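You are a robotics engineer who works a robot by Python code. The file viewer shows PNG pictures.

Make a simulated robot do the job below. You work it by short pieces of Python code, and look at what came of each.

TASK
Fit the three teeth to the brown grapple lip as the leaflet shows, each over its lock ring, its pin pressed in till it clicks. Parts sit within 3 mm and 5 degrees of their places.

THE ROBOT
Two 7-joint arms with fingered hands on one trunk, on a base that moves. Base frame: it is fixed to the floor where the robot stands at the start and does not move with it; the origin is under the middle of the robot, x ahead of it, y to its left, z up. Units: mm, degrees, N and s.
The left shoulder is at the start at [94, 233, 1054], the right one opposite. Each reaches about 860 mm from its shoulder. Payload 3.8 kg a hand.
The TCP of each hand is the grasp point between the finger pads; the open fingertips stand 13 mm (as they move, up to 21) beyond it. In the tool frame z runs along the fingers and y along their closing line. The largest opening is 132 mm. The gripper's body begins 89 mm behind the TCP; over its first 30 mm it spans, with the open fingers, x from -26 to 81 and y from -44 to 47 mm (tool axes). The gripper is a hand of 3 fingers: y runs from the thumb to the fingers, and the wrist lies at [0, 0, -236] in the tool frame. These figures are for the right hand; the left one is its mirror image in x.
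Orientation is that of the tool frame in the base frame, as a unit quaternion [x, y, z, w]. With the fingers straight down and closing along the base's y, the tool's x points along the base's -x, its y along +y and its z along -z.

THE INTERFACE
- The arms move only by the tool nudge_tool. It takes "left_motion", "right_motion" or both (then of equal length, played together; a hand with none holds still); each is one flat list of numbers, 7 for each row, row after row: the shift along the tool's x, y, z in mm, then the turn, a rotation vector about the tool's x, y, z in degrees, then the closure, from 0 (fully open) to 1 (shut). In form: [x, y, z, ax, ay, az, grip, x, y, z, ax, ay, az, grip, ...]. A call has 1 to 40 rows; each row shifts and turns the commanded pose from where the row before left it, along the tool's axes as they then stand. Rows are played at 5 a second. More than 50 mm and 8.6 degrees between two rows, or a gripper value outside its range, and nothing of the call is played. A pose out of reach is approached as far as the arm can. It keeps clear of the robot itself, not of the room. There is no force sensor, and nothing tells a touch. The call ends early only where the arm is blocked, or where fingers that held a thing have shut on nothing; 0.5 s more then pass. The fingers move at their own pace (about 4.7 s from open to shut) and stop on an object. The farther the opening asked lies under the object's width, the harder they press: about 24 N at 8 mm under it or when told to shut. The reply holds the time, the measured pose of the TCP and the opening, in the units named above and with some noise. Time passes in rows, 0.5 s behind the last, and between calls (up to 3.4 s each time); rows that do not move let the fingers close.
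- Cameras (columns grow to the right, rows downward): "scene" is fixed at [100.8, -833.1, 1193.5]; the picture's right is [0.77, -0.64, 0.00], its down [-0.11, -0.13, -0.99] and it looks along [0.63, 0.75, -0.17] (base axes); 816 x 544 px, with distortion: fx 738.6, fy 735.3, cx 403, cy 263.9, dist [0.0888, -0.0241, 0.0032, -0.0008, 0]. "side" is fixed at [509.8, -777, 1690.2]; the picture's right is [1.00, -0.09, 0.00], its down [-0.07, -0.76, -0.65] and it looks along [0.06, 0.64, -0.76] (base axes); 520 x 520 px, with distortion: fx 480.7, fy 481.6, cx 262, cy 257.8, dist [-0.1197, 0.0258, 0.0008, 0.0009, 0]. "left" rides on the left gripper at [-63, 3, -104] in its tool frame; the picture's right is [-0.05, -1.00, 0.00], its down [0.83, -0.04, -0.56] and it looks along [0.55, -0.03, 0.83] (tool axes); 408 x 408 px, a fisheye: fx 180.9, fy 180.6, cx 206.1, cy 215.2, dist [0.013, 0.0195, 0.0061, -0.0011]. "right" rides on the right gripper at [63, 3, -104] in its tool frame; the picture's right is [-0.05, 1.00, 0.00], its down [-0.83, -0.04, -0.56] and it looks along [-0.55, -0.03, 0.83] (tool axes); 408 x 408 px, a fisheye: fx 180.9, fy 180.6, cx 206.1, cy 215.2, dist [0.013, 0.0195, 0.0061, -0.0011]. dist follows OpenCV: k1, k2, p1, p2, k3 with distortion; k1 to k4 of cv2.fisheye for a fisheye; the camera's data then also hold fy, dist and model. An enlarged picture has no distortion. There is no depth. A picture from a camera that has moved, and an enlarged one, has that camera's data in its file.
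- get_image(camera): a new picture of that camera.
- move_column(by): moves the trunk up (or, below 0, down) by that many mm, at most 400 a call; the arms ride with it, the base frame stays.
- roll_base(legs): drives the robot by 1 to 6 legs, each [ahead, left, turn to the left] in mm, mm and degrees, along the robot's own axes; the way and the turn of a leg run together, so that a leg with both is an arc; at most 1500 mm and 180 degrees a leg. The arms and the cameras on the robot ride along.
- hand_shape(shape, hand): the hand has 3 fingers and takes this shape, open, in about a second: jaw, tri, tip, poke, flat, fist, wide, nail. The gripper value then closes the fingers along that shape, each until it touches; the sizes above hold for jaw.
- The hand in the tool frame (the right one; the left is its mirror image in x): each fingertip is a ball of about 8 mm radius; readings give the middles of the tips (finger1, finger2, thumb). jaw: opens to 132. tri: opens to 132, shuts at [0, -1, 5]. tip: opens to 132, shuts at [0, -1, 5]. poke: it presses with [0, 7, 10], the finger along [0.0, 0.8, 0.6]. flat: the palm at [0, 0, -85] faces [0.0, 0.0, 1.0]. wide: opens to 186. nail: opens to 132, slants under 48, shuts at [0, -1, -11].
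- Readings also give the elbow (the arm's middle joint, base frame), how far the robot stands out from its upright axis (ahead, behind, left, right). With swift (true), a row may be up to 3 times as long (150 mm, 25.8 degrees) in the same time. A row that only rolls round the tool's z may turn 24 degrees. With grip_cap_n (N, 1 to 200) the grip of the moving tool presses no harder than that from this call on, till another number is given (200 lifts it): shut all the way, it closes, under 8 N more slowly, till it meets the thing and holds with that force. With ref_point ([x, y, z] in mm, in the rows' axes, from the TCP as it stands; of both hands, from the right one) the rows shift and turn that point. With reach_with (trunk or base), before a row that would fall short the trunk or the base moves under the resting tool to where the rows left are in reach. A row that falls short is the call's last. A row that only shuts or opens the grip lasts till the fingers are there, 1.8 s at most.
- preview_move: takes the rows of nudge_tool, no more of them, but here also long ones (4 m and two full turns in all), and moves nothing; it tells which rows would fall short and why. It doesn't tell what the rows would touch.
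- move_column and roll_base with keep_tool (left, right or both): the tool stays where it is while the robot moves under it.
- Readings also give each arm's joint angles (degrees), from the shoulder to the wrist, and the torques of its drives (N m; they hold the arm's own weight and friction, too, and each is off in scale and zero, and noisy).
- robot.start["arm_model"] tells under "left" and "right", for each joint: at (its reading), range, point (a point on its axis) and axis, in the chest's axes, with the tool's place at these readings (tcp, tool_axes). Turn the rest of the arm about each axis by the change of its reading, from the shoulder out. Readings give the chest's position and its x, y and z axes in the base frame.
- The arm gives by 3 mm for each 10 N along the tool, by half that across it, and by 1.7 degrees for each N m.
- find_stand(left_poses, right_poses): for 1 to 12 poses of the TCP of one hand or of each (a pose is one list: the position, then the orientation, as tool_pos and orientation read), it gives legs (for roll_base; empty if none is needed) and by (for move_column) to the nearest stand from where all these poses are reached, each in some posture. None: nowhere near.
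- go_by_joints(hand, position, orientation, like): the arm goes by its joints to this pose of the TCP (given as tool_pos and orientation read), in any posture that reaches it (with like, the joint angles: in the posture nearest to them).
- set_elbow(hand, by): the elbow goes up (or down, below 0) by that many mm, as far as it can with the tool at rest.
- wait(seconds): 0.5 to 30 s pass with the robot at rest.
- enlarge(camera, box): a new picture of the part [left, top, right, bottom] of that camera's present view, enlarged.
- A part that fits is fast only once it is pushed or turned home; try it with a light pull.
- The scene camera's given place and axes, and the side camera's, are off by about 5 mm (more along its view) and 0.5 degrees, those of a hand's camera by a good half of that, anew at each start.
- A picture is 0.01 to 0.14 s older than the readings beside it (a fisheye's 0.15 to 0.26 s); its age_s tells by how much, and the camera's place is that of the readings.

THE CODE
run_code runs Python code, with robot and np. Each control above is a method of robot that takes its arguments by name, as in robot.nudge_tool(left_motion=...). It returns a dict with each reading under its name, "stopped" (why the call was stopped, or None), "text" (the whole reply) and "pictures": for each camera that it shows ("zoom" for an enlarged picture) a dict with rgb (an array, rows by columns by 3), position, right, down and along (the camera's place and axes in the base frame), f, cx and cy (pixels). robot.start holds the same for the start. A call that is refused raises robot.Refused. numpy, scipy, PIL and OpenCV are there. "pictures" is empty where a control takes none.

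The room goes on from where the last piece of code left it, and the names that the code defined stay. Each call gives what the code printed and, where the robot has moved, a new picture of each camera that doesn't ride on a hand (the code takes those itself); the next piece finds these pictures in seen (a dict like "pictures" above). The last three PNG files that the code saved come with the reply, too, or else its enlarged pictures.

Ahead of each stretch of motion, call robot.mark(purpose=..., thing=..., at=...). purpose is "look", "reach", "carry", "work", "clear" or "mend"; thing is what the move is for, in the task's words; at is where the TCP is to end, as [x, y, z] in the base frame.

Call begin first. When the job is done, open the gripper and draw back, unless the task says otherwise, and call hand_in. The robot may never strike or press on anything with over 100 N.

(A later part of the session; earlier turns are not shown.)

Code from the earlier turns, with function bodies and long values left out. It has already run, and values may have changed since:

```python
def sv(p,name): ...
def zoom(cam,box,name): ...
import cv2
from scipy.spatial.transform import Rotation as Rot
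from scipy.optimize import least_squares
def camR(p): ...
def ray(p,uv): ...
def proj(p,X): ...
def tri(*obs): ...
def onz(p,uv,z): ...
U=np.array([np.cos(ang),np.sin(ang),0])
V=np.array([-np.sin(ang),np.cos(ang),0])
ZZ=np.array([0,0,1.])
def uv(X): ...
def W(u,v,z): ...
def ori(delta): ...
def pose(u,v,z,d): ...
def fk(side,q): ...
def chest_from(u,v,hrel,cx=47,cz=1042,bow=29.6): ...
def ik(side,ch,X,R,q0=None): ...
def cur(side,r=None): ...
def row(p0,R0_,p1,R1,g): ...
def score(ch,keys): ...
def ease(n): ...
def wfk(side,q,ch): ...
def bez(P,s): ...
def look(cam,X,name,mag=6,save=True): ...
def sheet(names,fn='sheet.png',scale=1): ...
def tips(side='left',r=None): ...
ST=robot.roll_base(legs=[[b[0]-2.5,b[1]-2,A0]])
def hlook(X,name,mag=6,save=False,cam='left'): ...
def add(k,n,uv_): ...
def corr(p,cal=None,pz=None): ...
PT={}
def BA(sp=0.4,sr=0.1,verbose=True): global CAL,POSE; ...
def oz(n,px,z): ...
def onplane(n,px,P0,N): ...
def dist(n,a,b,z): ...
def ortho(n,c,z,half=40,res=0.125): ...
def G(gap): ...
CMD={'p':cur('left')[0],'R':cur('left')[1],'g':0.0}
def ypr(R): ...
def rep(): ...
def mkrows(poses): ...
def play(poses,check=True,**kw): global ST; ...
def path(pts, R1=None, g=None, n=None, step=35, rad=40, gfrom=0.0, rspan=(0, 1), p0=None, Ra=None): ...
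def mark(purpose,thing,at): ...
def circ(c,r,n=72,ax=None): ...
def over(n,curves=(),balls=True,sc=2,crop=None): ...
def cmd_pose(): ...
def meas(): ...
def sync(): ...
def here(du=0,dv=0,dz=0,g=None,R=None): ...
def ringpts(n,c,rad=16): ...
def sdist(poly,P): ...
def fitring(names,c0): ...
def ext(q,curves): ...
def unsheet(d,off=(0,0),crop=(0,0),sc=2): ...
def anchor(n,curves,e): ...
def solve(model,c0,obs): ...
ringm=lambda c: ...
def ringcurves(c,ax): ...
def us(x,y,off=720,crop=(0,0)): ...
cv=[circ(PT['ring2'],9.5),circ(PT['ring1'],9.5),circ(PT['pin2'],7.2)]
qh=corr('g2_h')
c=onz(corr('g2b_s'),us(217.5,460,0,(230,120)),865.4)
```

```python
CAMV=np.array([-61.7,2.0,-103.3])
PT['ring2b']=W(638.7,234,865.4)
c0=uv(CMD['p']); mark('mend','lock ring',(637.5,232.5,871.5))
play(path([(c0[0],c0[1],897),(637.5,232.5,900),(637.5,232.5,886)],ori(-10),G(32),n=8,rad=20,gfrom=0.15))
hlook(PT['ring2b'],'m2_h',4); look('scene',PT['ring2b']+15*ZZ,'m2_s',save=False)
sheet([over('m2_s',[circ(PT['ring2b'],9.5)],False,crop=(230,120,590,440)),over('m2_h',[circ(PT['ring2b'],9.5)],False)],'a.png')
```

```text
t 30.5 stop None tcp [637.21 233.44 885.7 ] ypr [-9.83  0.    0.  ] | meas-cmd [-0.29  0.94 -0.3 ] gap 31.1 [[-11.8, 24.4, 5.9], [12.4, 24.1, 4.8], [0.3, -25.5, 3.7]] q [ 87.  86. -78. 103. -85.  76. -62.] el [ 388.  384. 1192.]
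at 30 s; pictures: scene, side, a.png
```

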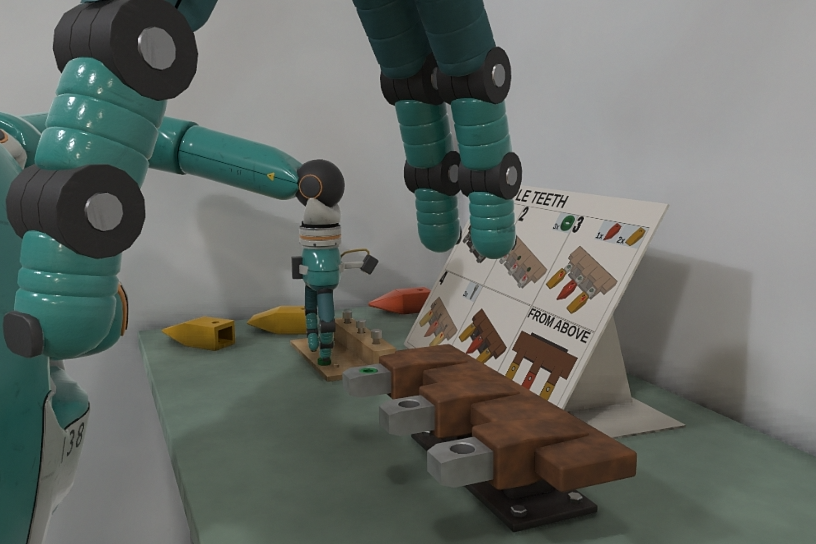

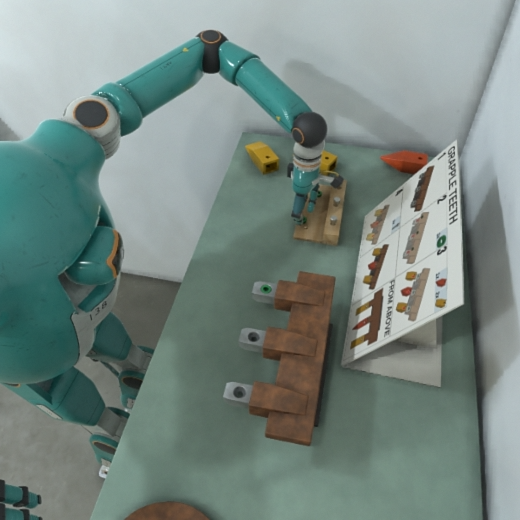

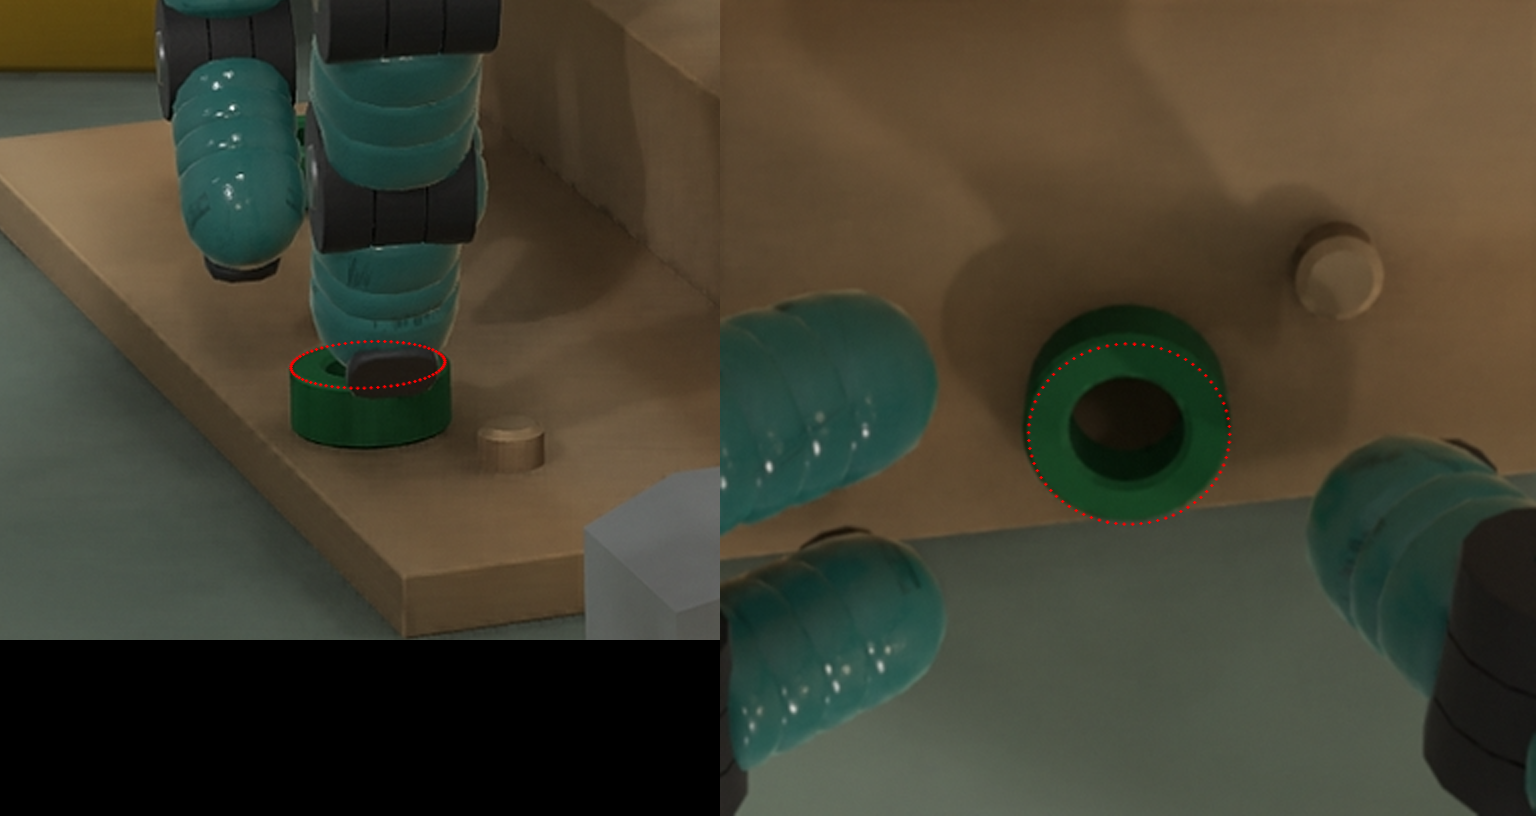

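```python
CAMV=np.array([-62.7,2.2,-103.0])
def vcam(n):
    q=corr(n); q['position']=CMD['p']+CMD['R'].apply(CAMV); return q
def seen_at(n,px,z): return onz(vcam(n),px,z)
x=seen_at('m2_h',us(1128,429),865.4); t=CMD['R'].inv().apply(x-CMD['p']); print('ring in tool',t)
d=uv(CMD['R'].apply([t[0],t[1]-1.2,0])); print(d)
assert np.abs(d[:2]).max()<4
dz=871.4-CMD['p'][2]
play([here(d[0],d[1],-3),here(d[0],d[1],-8),here(d[0],d[1],dz+2),here(d[0],d[1],dz),here(d[0],d[1],dz,1.0)],check=False,grip_cap_n=8)
hlook(PT['ring2b'],'m3_h',4); look('scene',PT['ring2b']+15*ZZ,'m3_s',save=False)
sheet([over('m3_s',[],False,crop=(230,120,590,440)),over('m3_h',[],False)],'a.png')
```

```text
ring in tool [-0.28 -0.55 20.6 ]
[-0.03 -1.78 -0.  ]
t 33.3 stop None tcp [637.57 231.25 872.4 ] ypr [-9.83 -0.11  0.03] | meas-cmd [0.1  0.53 1.  ] gap 11.1 [[-11.9, 13.4, 5.0], [11.7, 12.2, 4.9], [-0.2, -14.0, 4.0]] q [ 85.  85. -78. 103. -86.  74. -62.] el [ 389.  383. 1186.]
at 33 s; pictures: scene, side, a.png
```

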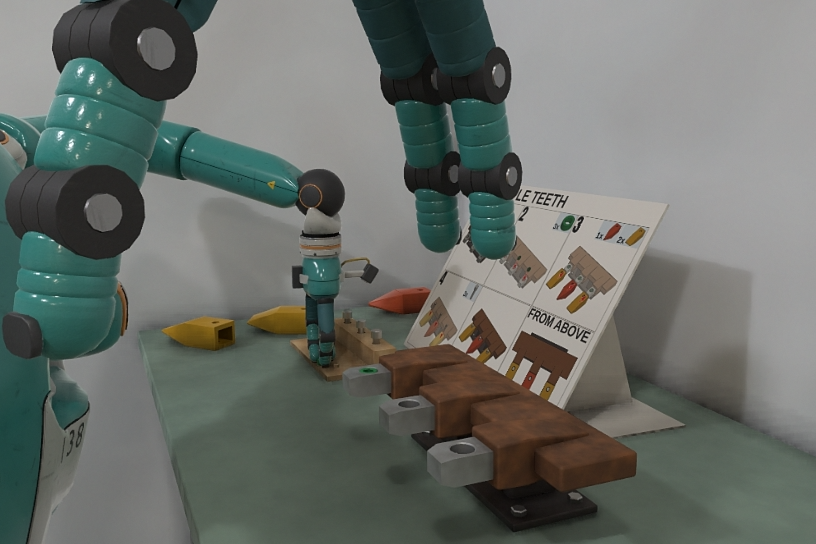

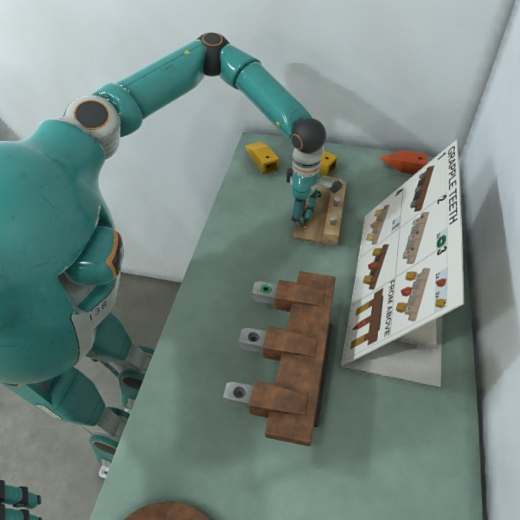

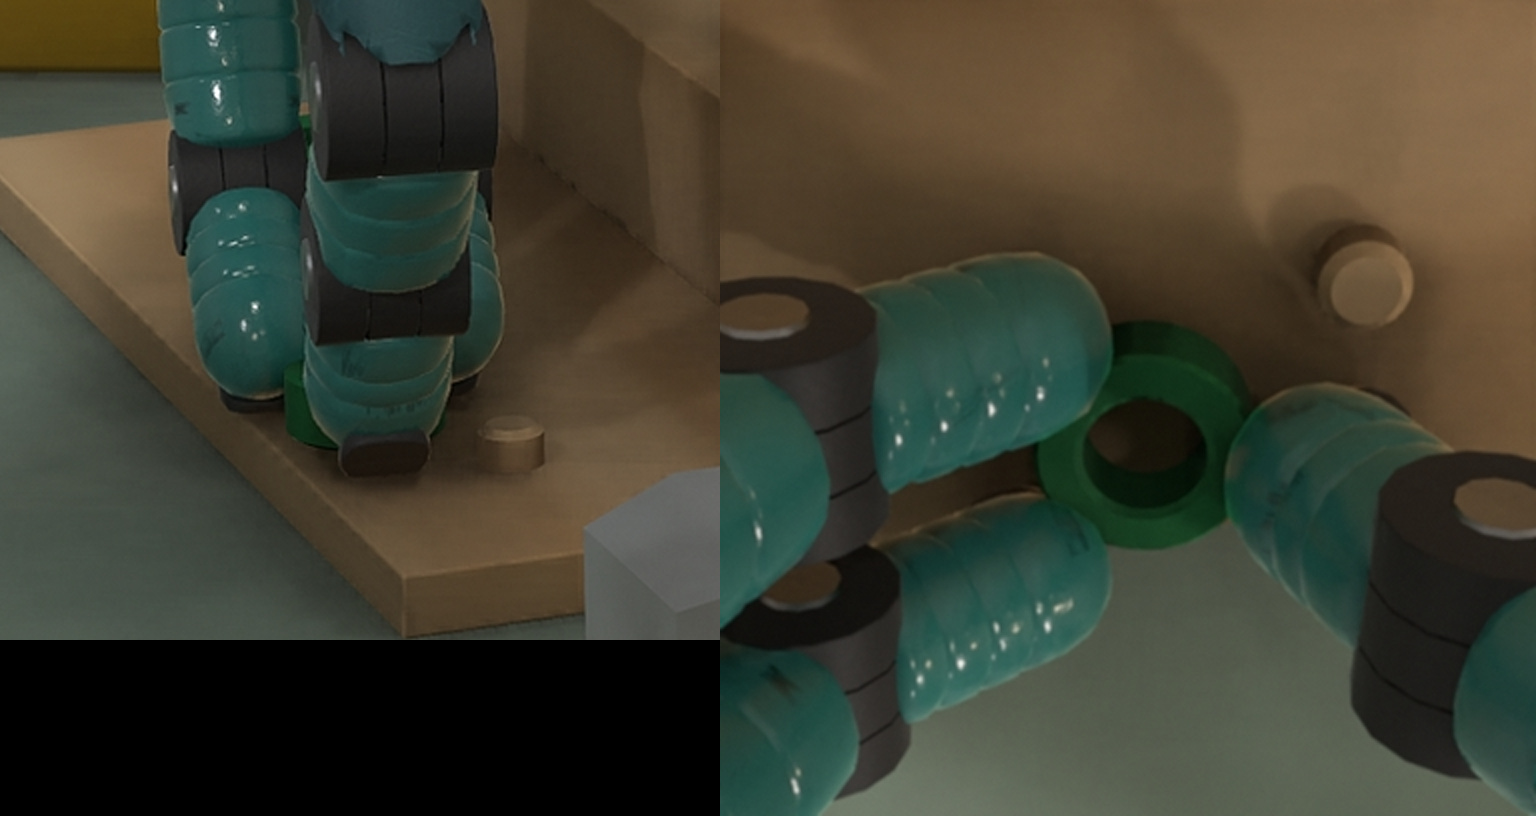

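```python
mark('carry','lock ring',(604.6,-265,953))
play([here(0,0,z) for z in (3,8,16,28,42)],check=False)
look('scene',CMD['p'],'l2_s',save=False); hlook(CMD['p']-10*ZZ,'l2_h',5)
sheet([over('l2_s',[],False,crop=(230,120,590,440)),over('l2_h',[],False)],'a.png')
```

```text
t 34.7 stop None tcp [635.68 231.61 913.1 ] ypr [-9.83 -0.08  0.14] | meas-cmd [-1.79  0.89 -0.3 ] gap 6.7 [[-12.5, 10.0, 3.8], [12.0, 9.1, 4.0], [0.2, -10.2, 3.0]] q [ 88.  87. -75. 104. -83.  79. -62.] el [ 383.  383. 1200.]
at 35 s; pictures: scene, side, a.png
```

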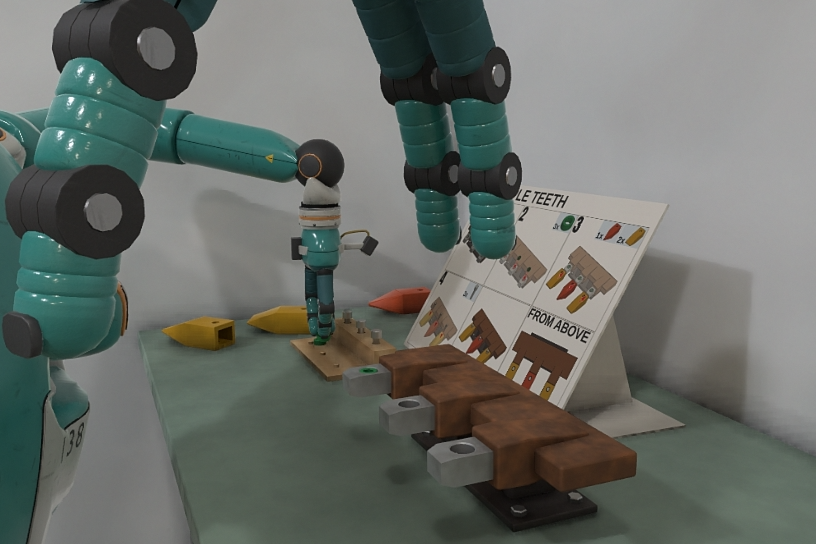

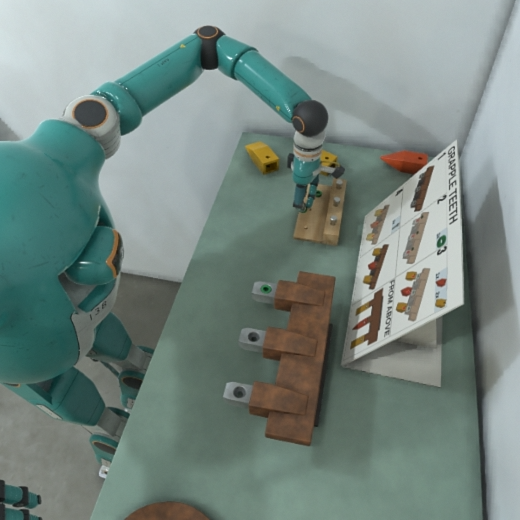

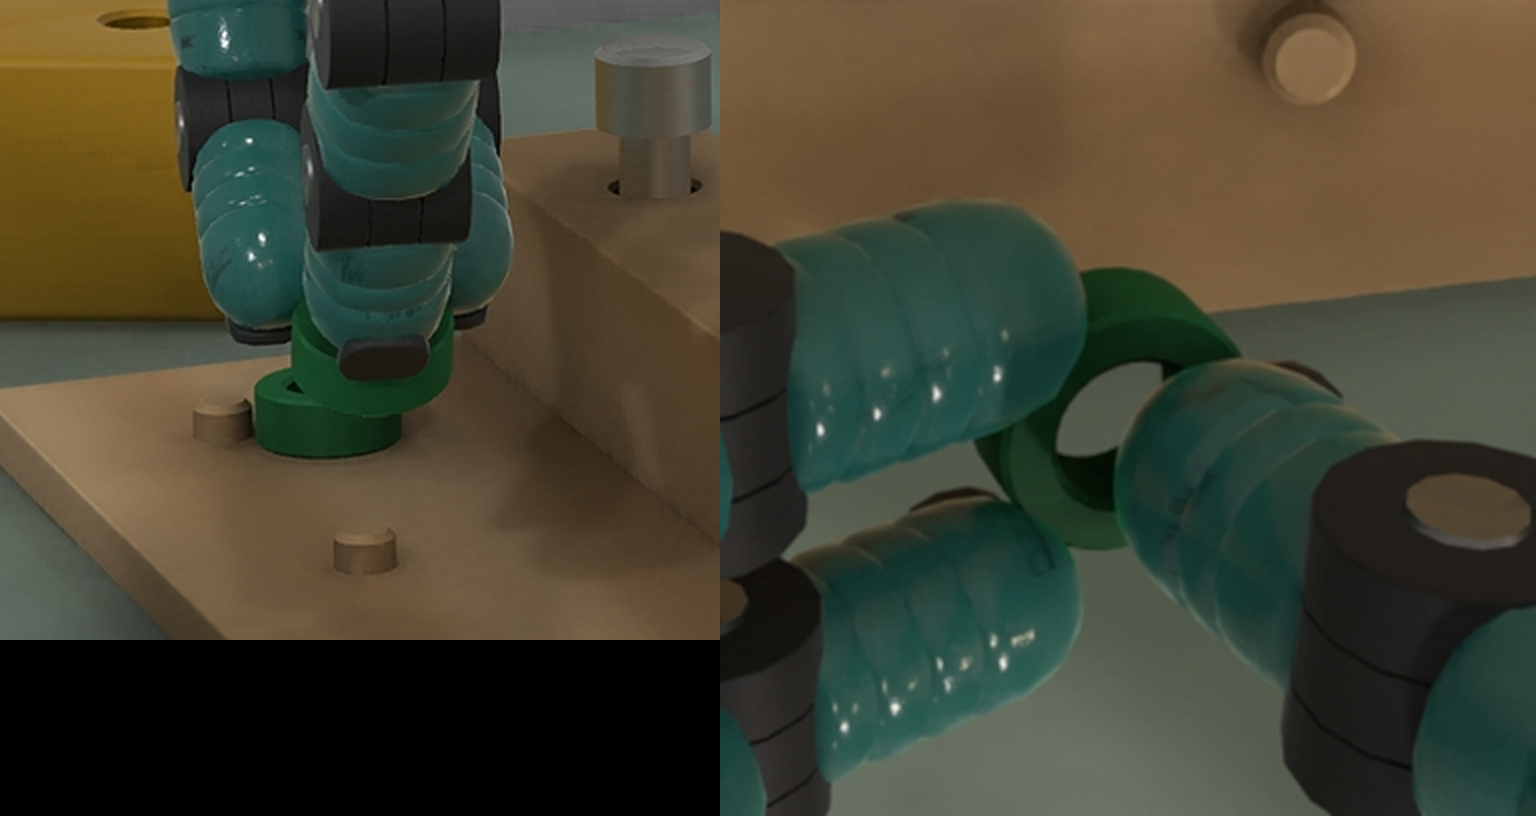

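```python
def ring4(c,ax): return [circ(c+3.7*ax,9.85,120,ax),circ(c-3.7*ax,9.85,120,ax),circ(c+3.2*ax,5.1,80,ax),circ(c-3.6*ax,5.1,80,ax)]
def fitring2(D,c0,t0=(0,0),shift=True):
    def axf(x): return Rot.from_rotvec(np.radians(x[3]*U+x[4]*V)).apply(ZZ)
    def f(x):
        cs=ring4(x[:3],axf(x)); r=[]
        for q,Po,Pi in D:
            s=q['f']/((x[:3]-q['position'])@q['along']); pr=[proj(q,k) for k in cs]
            r+=list(sdist(cv2.convexHull(np.vstack(pr[:2]).astype(np.float32)),Po)/s)
            if len(Pi): r+=list(np.minimum(sdist(pr[2],Pi),sdist(pr[3],Pi))/s)
        return np.array(r)
    s=least_squares(f,np.r_[c0,t0],jac=lambda x:np.array([(f(x+e*0.05)-f(x-e*0.05))/0.1 for e in np.eye(5)]).T)
    print('ring',uv(s.x[:3]),'rot about u,v',s.x[3:],'rms',np.sqrt(np.mean(s.fun**2))); return s.x[:3],axf(s.x)
Ho=[us(*x) for x in [(1090,270),(1120,267),(1150,273),(1180,290),(1210,322),(1240,355),(976,445),(990,478),(1010,503),(1070,545),(1100,550),(1125,546)]]
Hi=[us(*x) for x in [(1057,440),(1065,410),(1085,382),(1115,365),(1145,361),(1070,457),(1095,454),(1115,446),(1161,370)]]
So=[us(*x,0,(230,120)) for x in [(292,340),(293,370),(305,395),(330,410),(370,416),(410,411),(440,392),(452,365),(453,330),(296,315)]]
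qh=vcam('l2_h')
c,ax=fitring2([(qh,Ho,Hi),(corr('l2_s'),So,[])],CMD['p']-14*ZZ,(20,0))
RT=CMD['R'].inv().apply(c-CMD['p']); RA=CMD['R'].inv().apply(ax); print(RT,RA)
sheet([over('l2_s',ring4(c,ax),False,crop=(230,120,590,440)),over('l2_h',ring4(c+corr('l2_h')['position']-qh['position'],ax),False)],'a.png')
```

```text
ring [637.16 229.59 901.19] rot about u,v [20.25  0.71] rms 0.21502956497852416
[ 0.11 -1.18 12.21] [-0.07 -0.34 -0.94]
at 35 s; pictures: a.png
```

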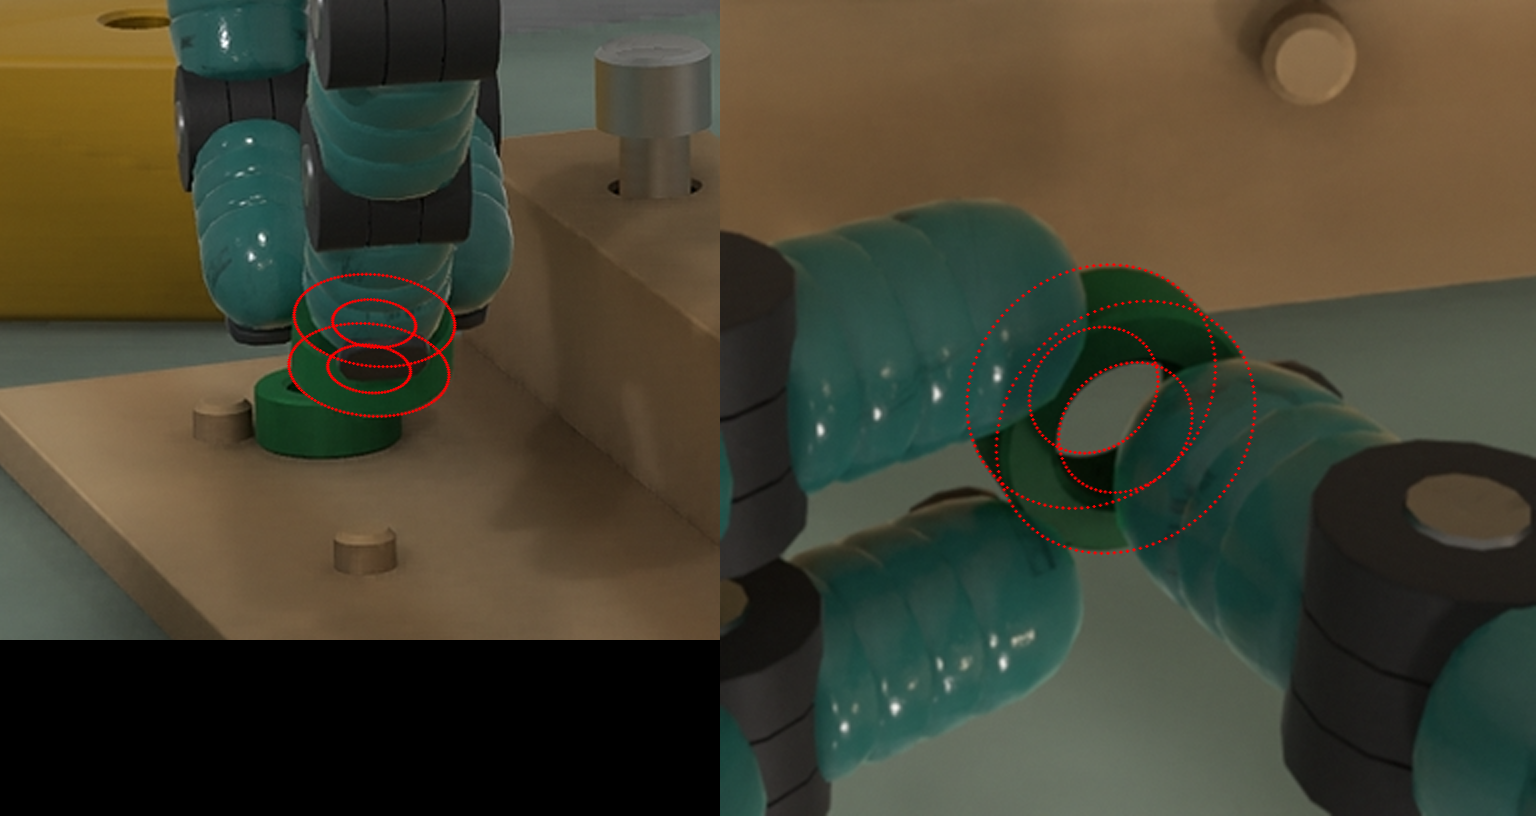

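```python
OFF=W(-0.5,2.0,-1.1)
def level(R,axT,frac=1.0):
    a=R.apply(axT); w=np.cross(a,ZZ); return Rot.from_rotvec(w/np.linalg.norm(w)*np.arccos(a@ZZ)*frac)*R
Rn=level(ori(5),RA,0.75); print(ypr(Rn))
tg=uv(PT['n3']+9*ZZ-Rn.apply(RT)-OFF); print(tg)
play(path([(630,200,985),(tg[0],tg[1],990),tg],Rn,step=26,rad=50))
look('scene',PT['n3']+10*ZZ,'p3_s',save=False); hlook(PT['n3']+5*ZZ,'p3_h',5)
cv=[circ(PT['n3'],11.25)]
sheet([over('p3_s',cv,False,crop=(230,110,590,430)),over('p3_h',[],False)],'a.png')
```

```text
[  5.41  -3.12 -14.88]
[ 604.8  -260.53  958.16]
t 39.5 stop None tcp [ 605.13 -261.04  958.8 ] ypr [  5.16  -3.21 -15.04] | meas-cmd [ 0.33 -0.51  0.64] gap 6.7 [[-12.3, 9.8, 4.4], [12.0, 9.1, 4.0], [0.2, -10.2, 3.0]] q [110.  27. -76.  91. -88.  74.   3.] el [ 547.   95. 1194.]
at 40 s; pictures: scene, side, a.png
```

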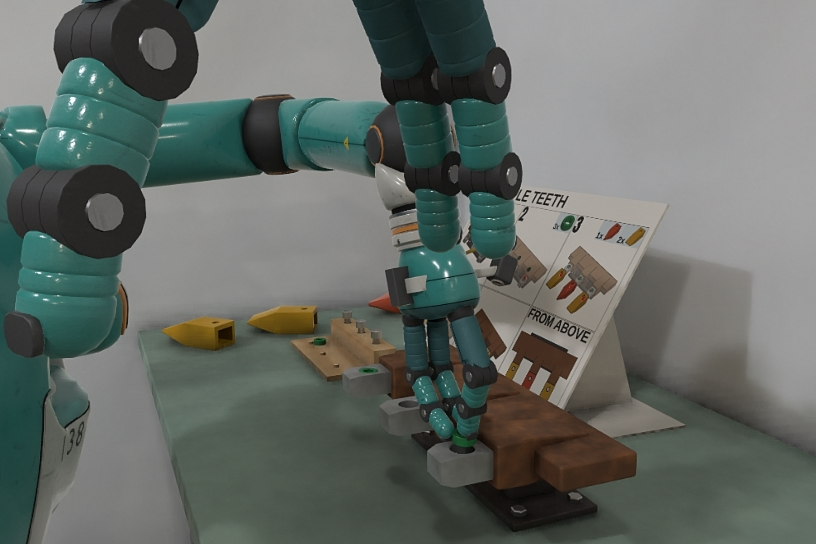

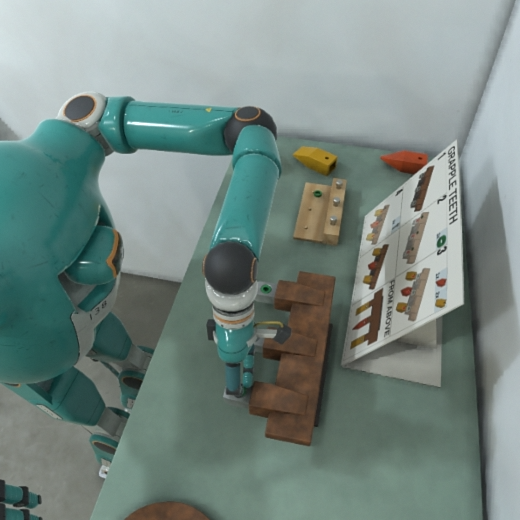

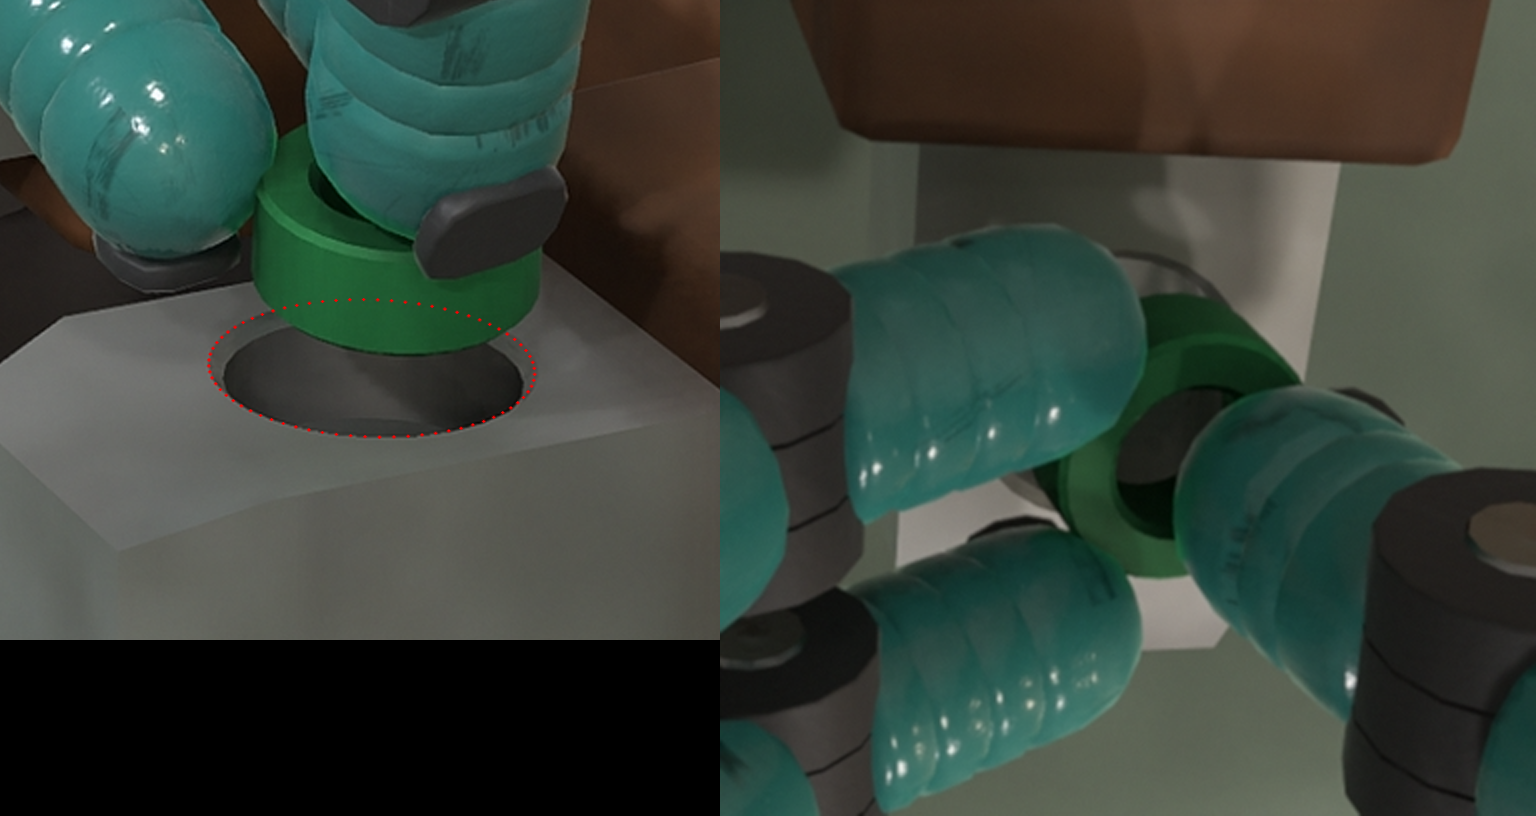

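```python
def cdist(curve2,P,closed=False):
    A=curve2[:-1] if not closed else curve2; B=curve2[1:] if not closed else np.roll(curve2,-1,0); out=[]
    for p in np.atleast_2d(P):
        d=B-A; t=np.clip(((p-A)*d).sum(1)/(d*d).sum(1),0,1); e=p-(A+d*t[:,None]); i=np.argmin((e*e).sum(1))
        out.append((d[i,0]*e[i,1]-d[i,1]*e[i,0])/np.linalg.norm(d[i]))
    return np.array(out)
def anchor2(q,cons,pts=()):
    q=dict(q); p0=q['position'].copy()
    def f(x):
        q['position']=p0+x; r=[]
        for c,P in cons: r+=list(cdist(proj(q,c),P,len(c)>2))
        for X,px in pts: r+=list(proj(q,X)[0]-px)
        return np.r_[r,x/1.5]
    s=least_squares(f,np.zeros(3)); f(s.x); print('cam shift',uv(s.x),'res',s.fun[:-3]); return q
def nose_edges(k):
    n=PT[k]; return np.array([n+W(20,16,0),n+W(-16,16,0)]),np.array([n+W(20,-16,0),n+W(-16,-16,0)]),circ(n,11.3)
eL,eR,eC=nose_edges('n3'); L=lambda *a:[us(*x) for x in a]
qh=anchor2(vcam('p3_h'),[(eL,L((919,150),(916,230),(897,545))),(eR,L((1338,165),(1306,370))),(eC,L((1120,251),(1170,259),(1210,285),(1005,485),(1045,513)))],[(PT['n3']+W(-26.1,-13.1,-2.7),us(1215,646))])
Ho=L((1150,297),(1180,294),(1210,301),(1240,318),(1270,349),(1298,382),(1035,471),(1049,503),(1069,529),(1130,573),(1160,577),(1185,573))
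Hi=L((1117,467),(1125,437),(1145,409),(1175,391),(1205,386),(1130,483),(1155,480),(1175,472),(1221,397))
So=[us(*x,0,(230,110)) for x in [(256,200),(252,270),(262,300),(300,331),(350,349),(410,355),(470,347),(520,324),(539,295),(542,255),(285,138)]]
c,ax=fitring2([(qh,Ho,Hi),(corr('p3_s'),So,[])],PT['n3']+9*ZZ,(5,0)); print(uv(c-PT['n3']))
```

```text
cam shift [1.4  0.55 1.95] res [-0.13 -0.82  0.06  0.86 -0.56  0.19  0.43 -0.3   0.07  1.9  -0.13  1.57]
ring [ 605.96 -264.76  946.82] rot about u,v [4.26 1.6 ] rms 0.17491891816540253
[ 0.74 -2.02 10.26]
at 40 s; pictures: none, as the robot has not moved
```

```python
play([here(-0.6,1.5,-2.2),here(-0.7,1.9,-4.8),here(-0.7,1.9,-7.0)],check=False)
look('scene',PT['n3']+10*ZZ,'p3b_s',save=False); hlook(PT['n3']+5*ZZ,'p3b_h',5)
sheet([over('p3b_s',[],False,crop=(230,110,590,430)),over('p3b_h',[],False)],'a.png')
```

```text
t 40.4 stop None tcp [ 604.93 -260.06  952.4 ] ypr [  5.27  -3.2  -15.05] | meas-cmd [ 0.83 -1.43  1.24] gap 6.7 [[-12.3, 9.8, 4.4], [12.0, 9.1, 4.0], [0.2, -10.2, 3.0]] q [110.  28. -76.  92. -89.  73.   4.] el [ 547.  100. 1188.]
at 40 s; pictures: scene, side, a.png
```

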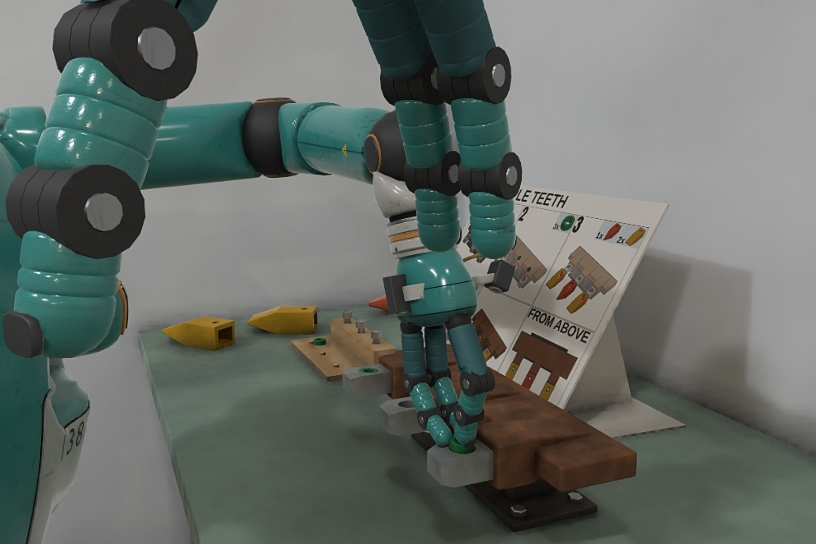

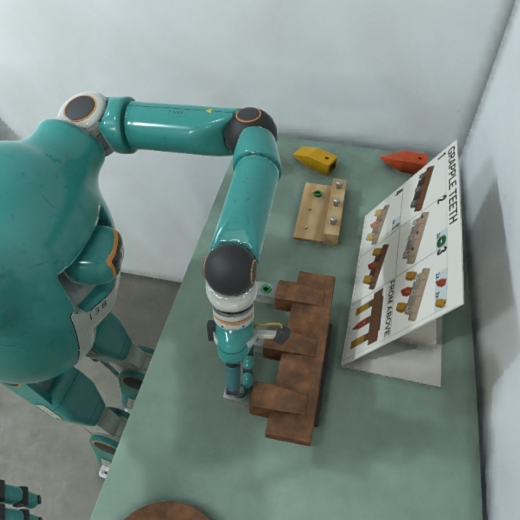

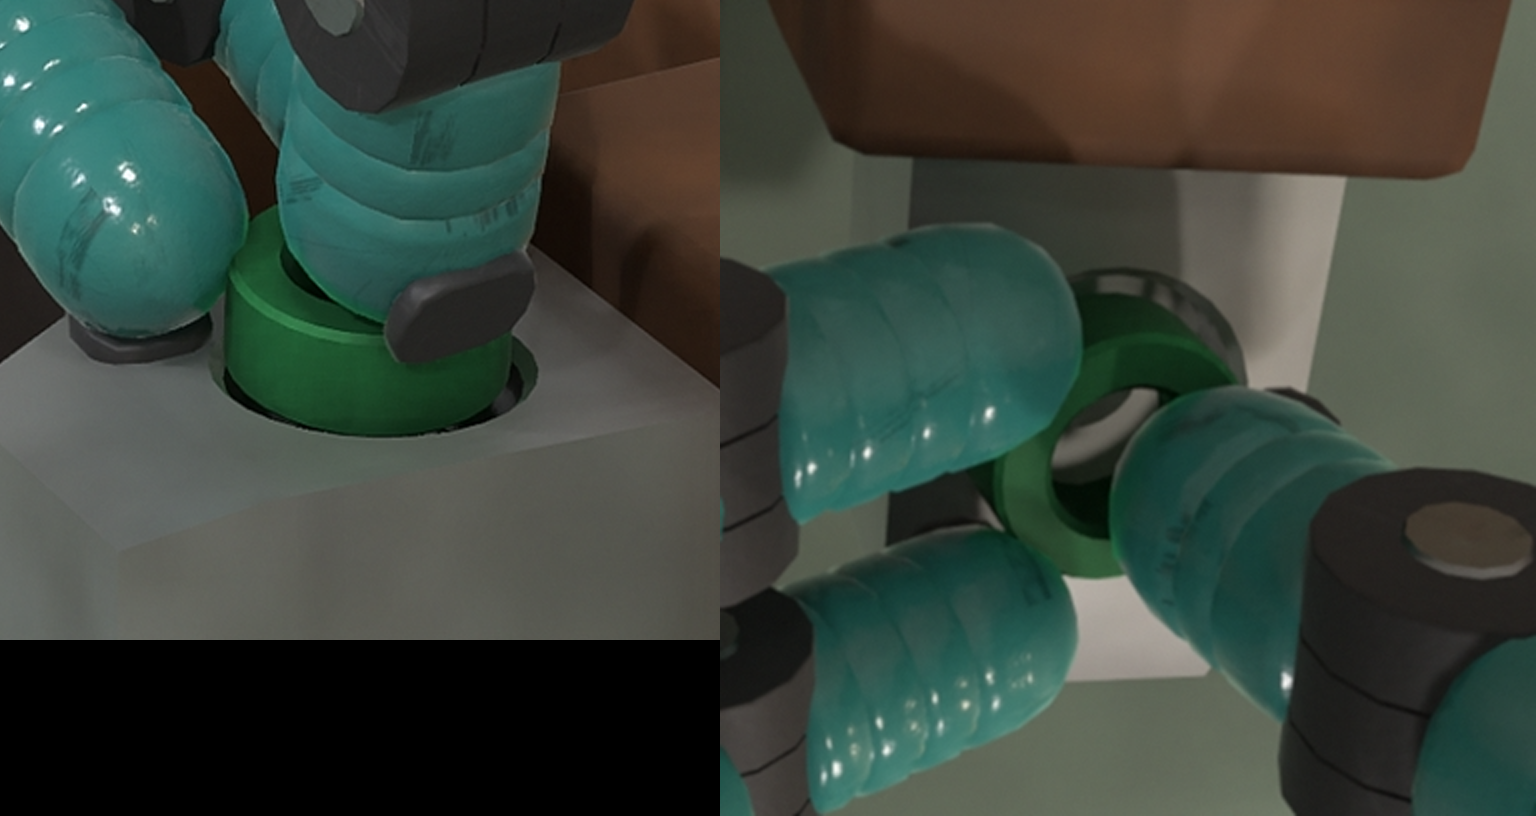

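```python
mark('clear','lock ring',uv(CMD['p']+6*ZZ))
g=G(32)
play([here(0,0,-0.3,g),here(0,0,0.3,g),here(0,0,2.5,g),here(0,0,6,g)],check=False)
look('scene',PT['n3']+10*ZZ,'p3c_s',save=False); hlook(PT['n3']+5*ZZ,'p3c_h',5)
sheet([over('p3c_s',[],False,crop=(230,110,590,430)),over('p3c_h',[],False)],'a.png')
```

```text
t 42.1 stop None tcp [ 603.61 -258.48  956.1 ] ypr [  5.16  -3.23 -15.16] | meas-cmd [-0.49  0.15 -1.06] gap 32.3 [[-12.1, 23.7, 4.2], [11.9, 23.8, 4.4], [0.2, -25.1, 4.0]] q [110.  28. -76.  92. -89.  73.   4.] el [ 546.  101. 1190.]
at 42 s; pictures: scene, side, a.png
```

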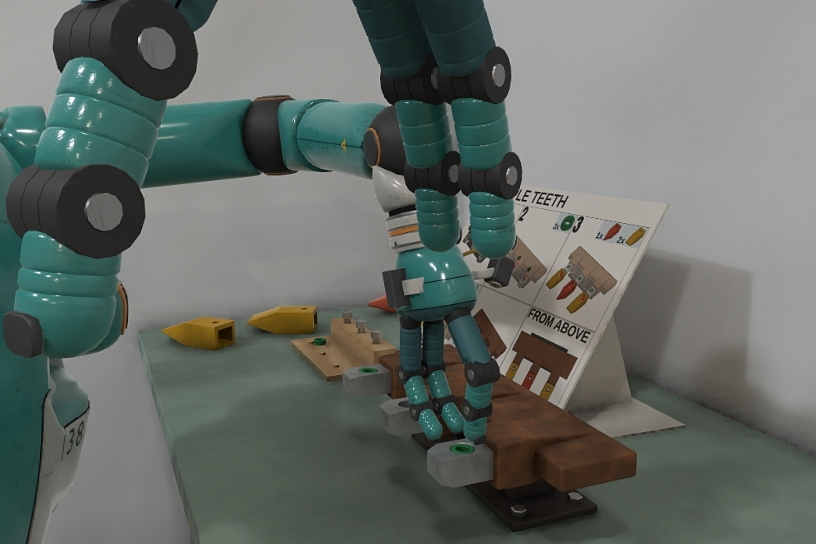

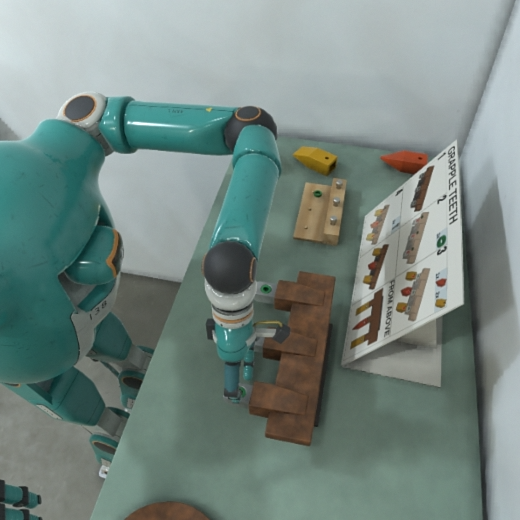

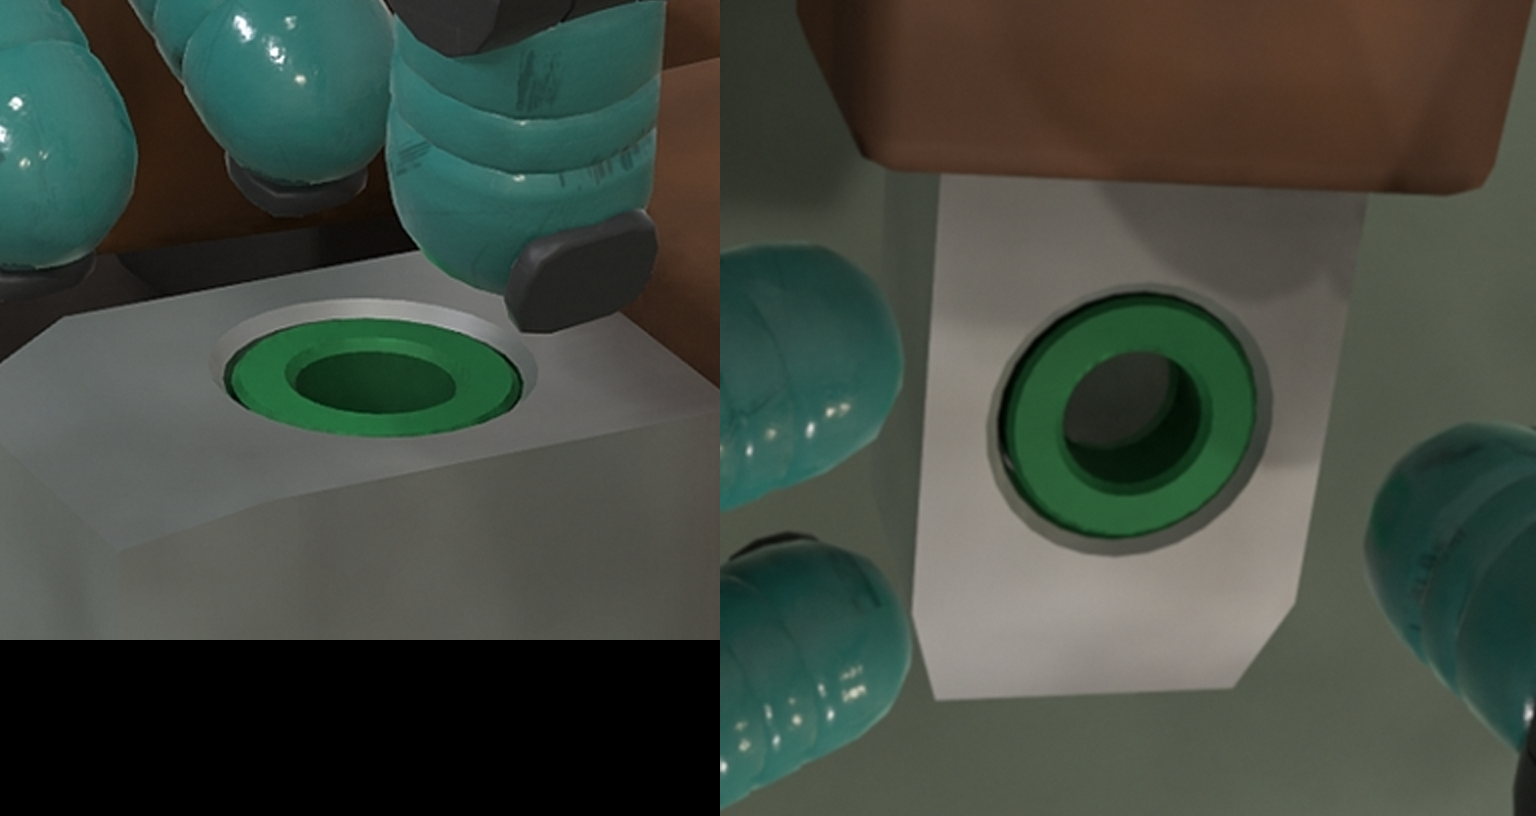

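```python
Rg=ori(165); tg=uv(PT['ring1']-Rg.apply([0,1.2,0])-W(1.0,2.0,0)); tg[2]=887
c0=uv(CMD['p']); mark('reach','lock ring',(tg[0],tg[1],871.4))
ps=path([(c0[0],c0[1]+5,990),(650,250,970),(tg[0],tg[1],935),(tg[0],tg[1],894)],Rg,G(32),n=29,rad=45,rspan=(0.02,0.93))
play(ps+[(W(*tg),Rg,G(32))])
hlook(PT['ring1'],'r1_h',4); look('scene',PT['ring1']+15*ZZ,'r1_s',save=False)
sheet([over('r1_s',[circ(PT['ring1'],9.5)],False,crop=(230,120,590,440)),over('r1_h',[circ(PT['ring1'],9.5)],False)],'a.png')
```

```text
t 48.6 stop None tcp [662.34 335.26 887.6 ] ypr [164.97   0.11  -0.03] | meas-cmd [0.24 1.29 0.6 ] gap 32.0 [[-12.1, 23.7, 4.2], [11.9, 23.8, 4.4], [0.2, -25.1, 4.0]] q [ 90.  88. -86.  86. -78.  73.  92.] el [ 380.  389. 1204.]
at 49 s; pictures: scene, side, a.png
```

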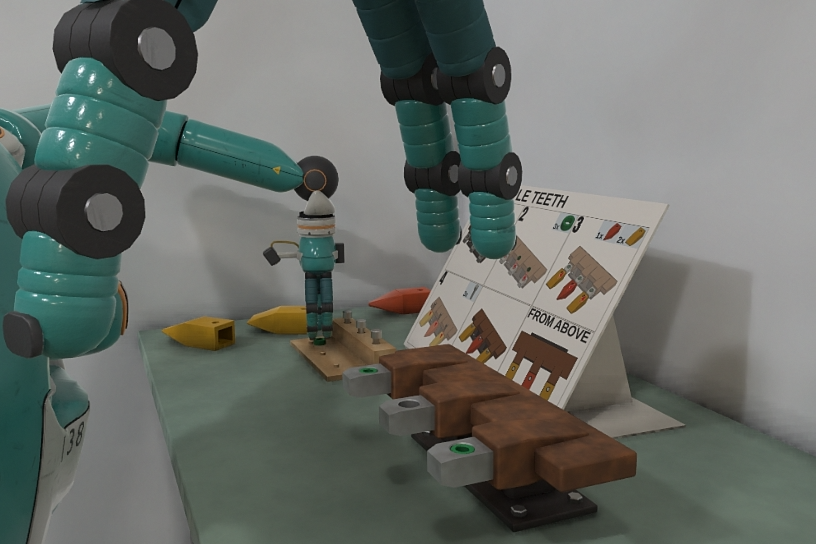

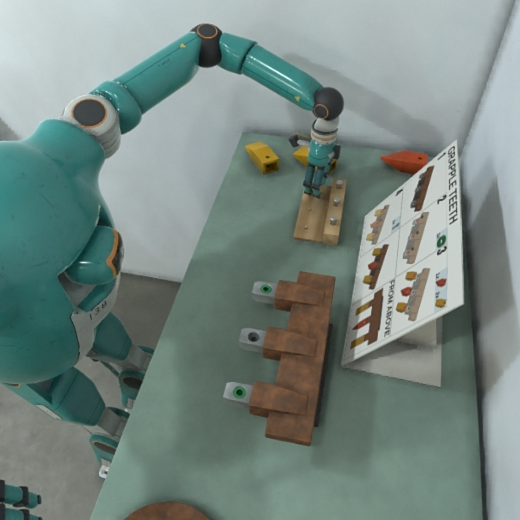

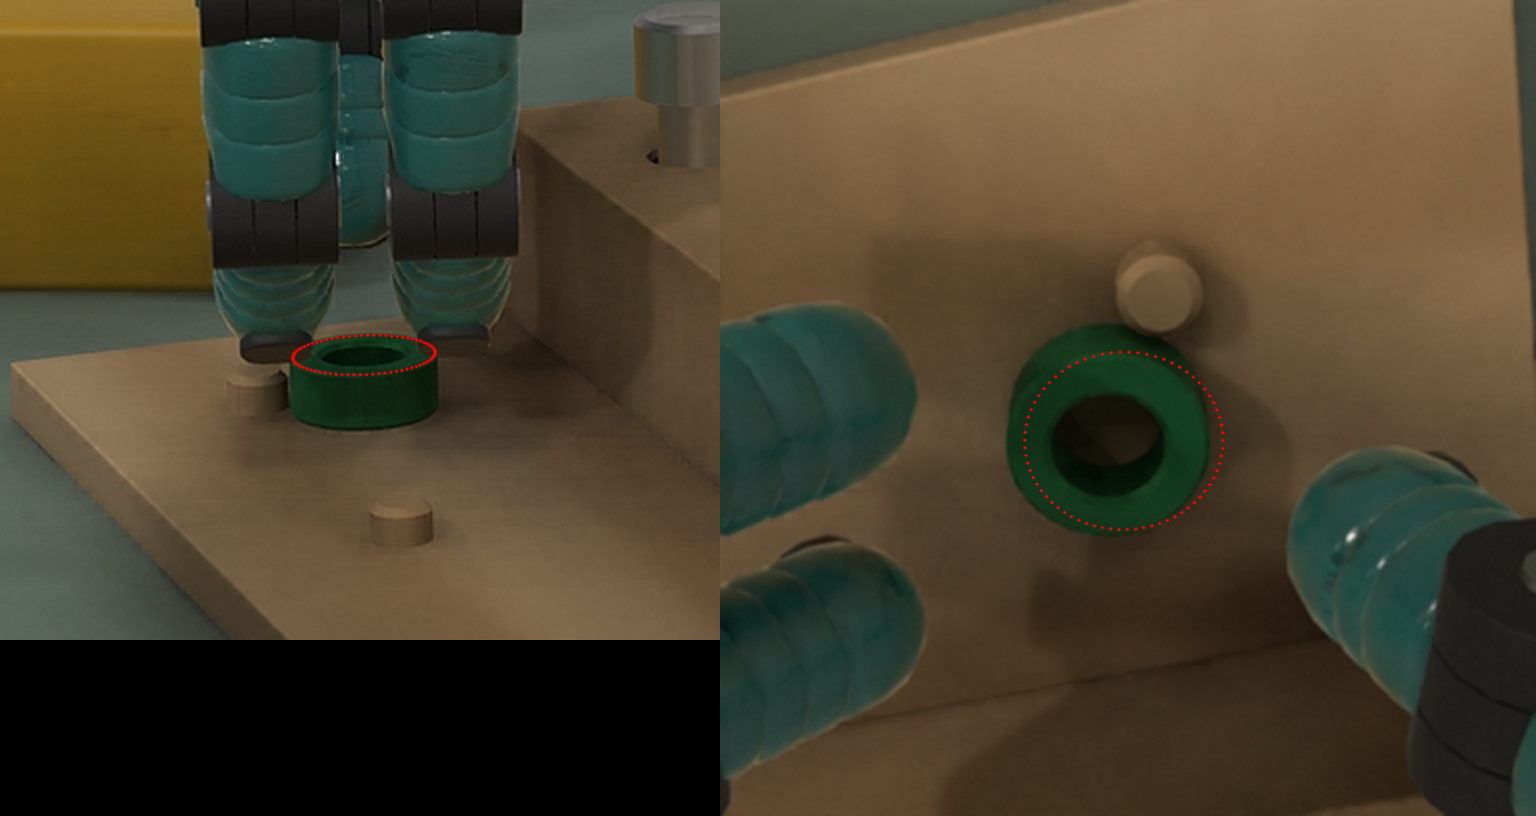

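```python
x=seen_at('r1_h',us(1108,444),865.4); t=CMD['R'].inv().apply(x-CMD['p']); print('ring in tool',t)
d=uv(CMD['R'].apply([t[0]*0.3,t[1]-1.2,0])); print(d)
assert np.abs(d[:2]).max()<4
dz=871.4-CMD['p'][2]
play([here(d[0],d[1],-3),here(d[0],d[1],-9),here(d[0],d[1],dz+2),here(d[0],d[1],dz),here(d[0],d[1],dz,1.0)],check=False,grip_cap_n=8)
hlook(PT['ring1'],'r1b_h',4)
if 8<ST['left_finger_gap']<16:
    mark('carry','lock ring',(605,-153,952))
    play([here(0,0,z) for z in (4,11,19,30,42)],check=False)
look('scene',CMD['p'],'l1_s',save=False); hlook(CMD['p']-10*ZZ,'l1_h',5)
sheet([over('l1_s',[],False,crop=(230,120,590,440)),over('l1_h',[],False)],'a.png')
```

```text
ring in tool [ 1.3 -0.8 21.6]
[0.89 1.83 0.  ]
t 51.2 stop None tcp [665.   335.77 872.4 ] ypr [164.97   0.08  -0.14] | meas-cmd [ 2.01 -0.04  1.  ] gap 11.5 [[-12.2, 13.8, 4.5], [11.3, 11.8, 4.9], [0.7, -13.8, 3.2]] q [ 89.  87. -86.  86. -79.  72.  92.] el [ 386.  387. 1197.]
t 52.7 stop None tcp [662.36 336.21 914.5 ] ypr [164.97   0.22  -0.06] | meas-cmd [-0.64  0.4   1.1 ] gap 7.5 [[-12.5, 7.7, 3.3], [12.2, 7.7, 4.3], [-0.4, -9.2, 3.1]] q [ 92.  90. -84.  87. -78.  77.  91.] el [ 373.  390. 1212.]
at 53 s; pictures: scene, side, a.png
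```

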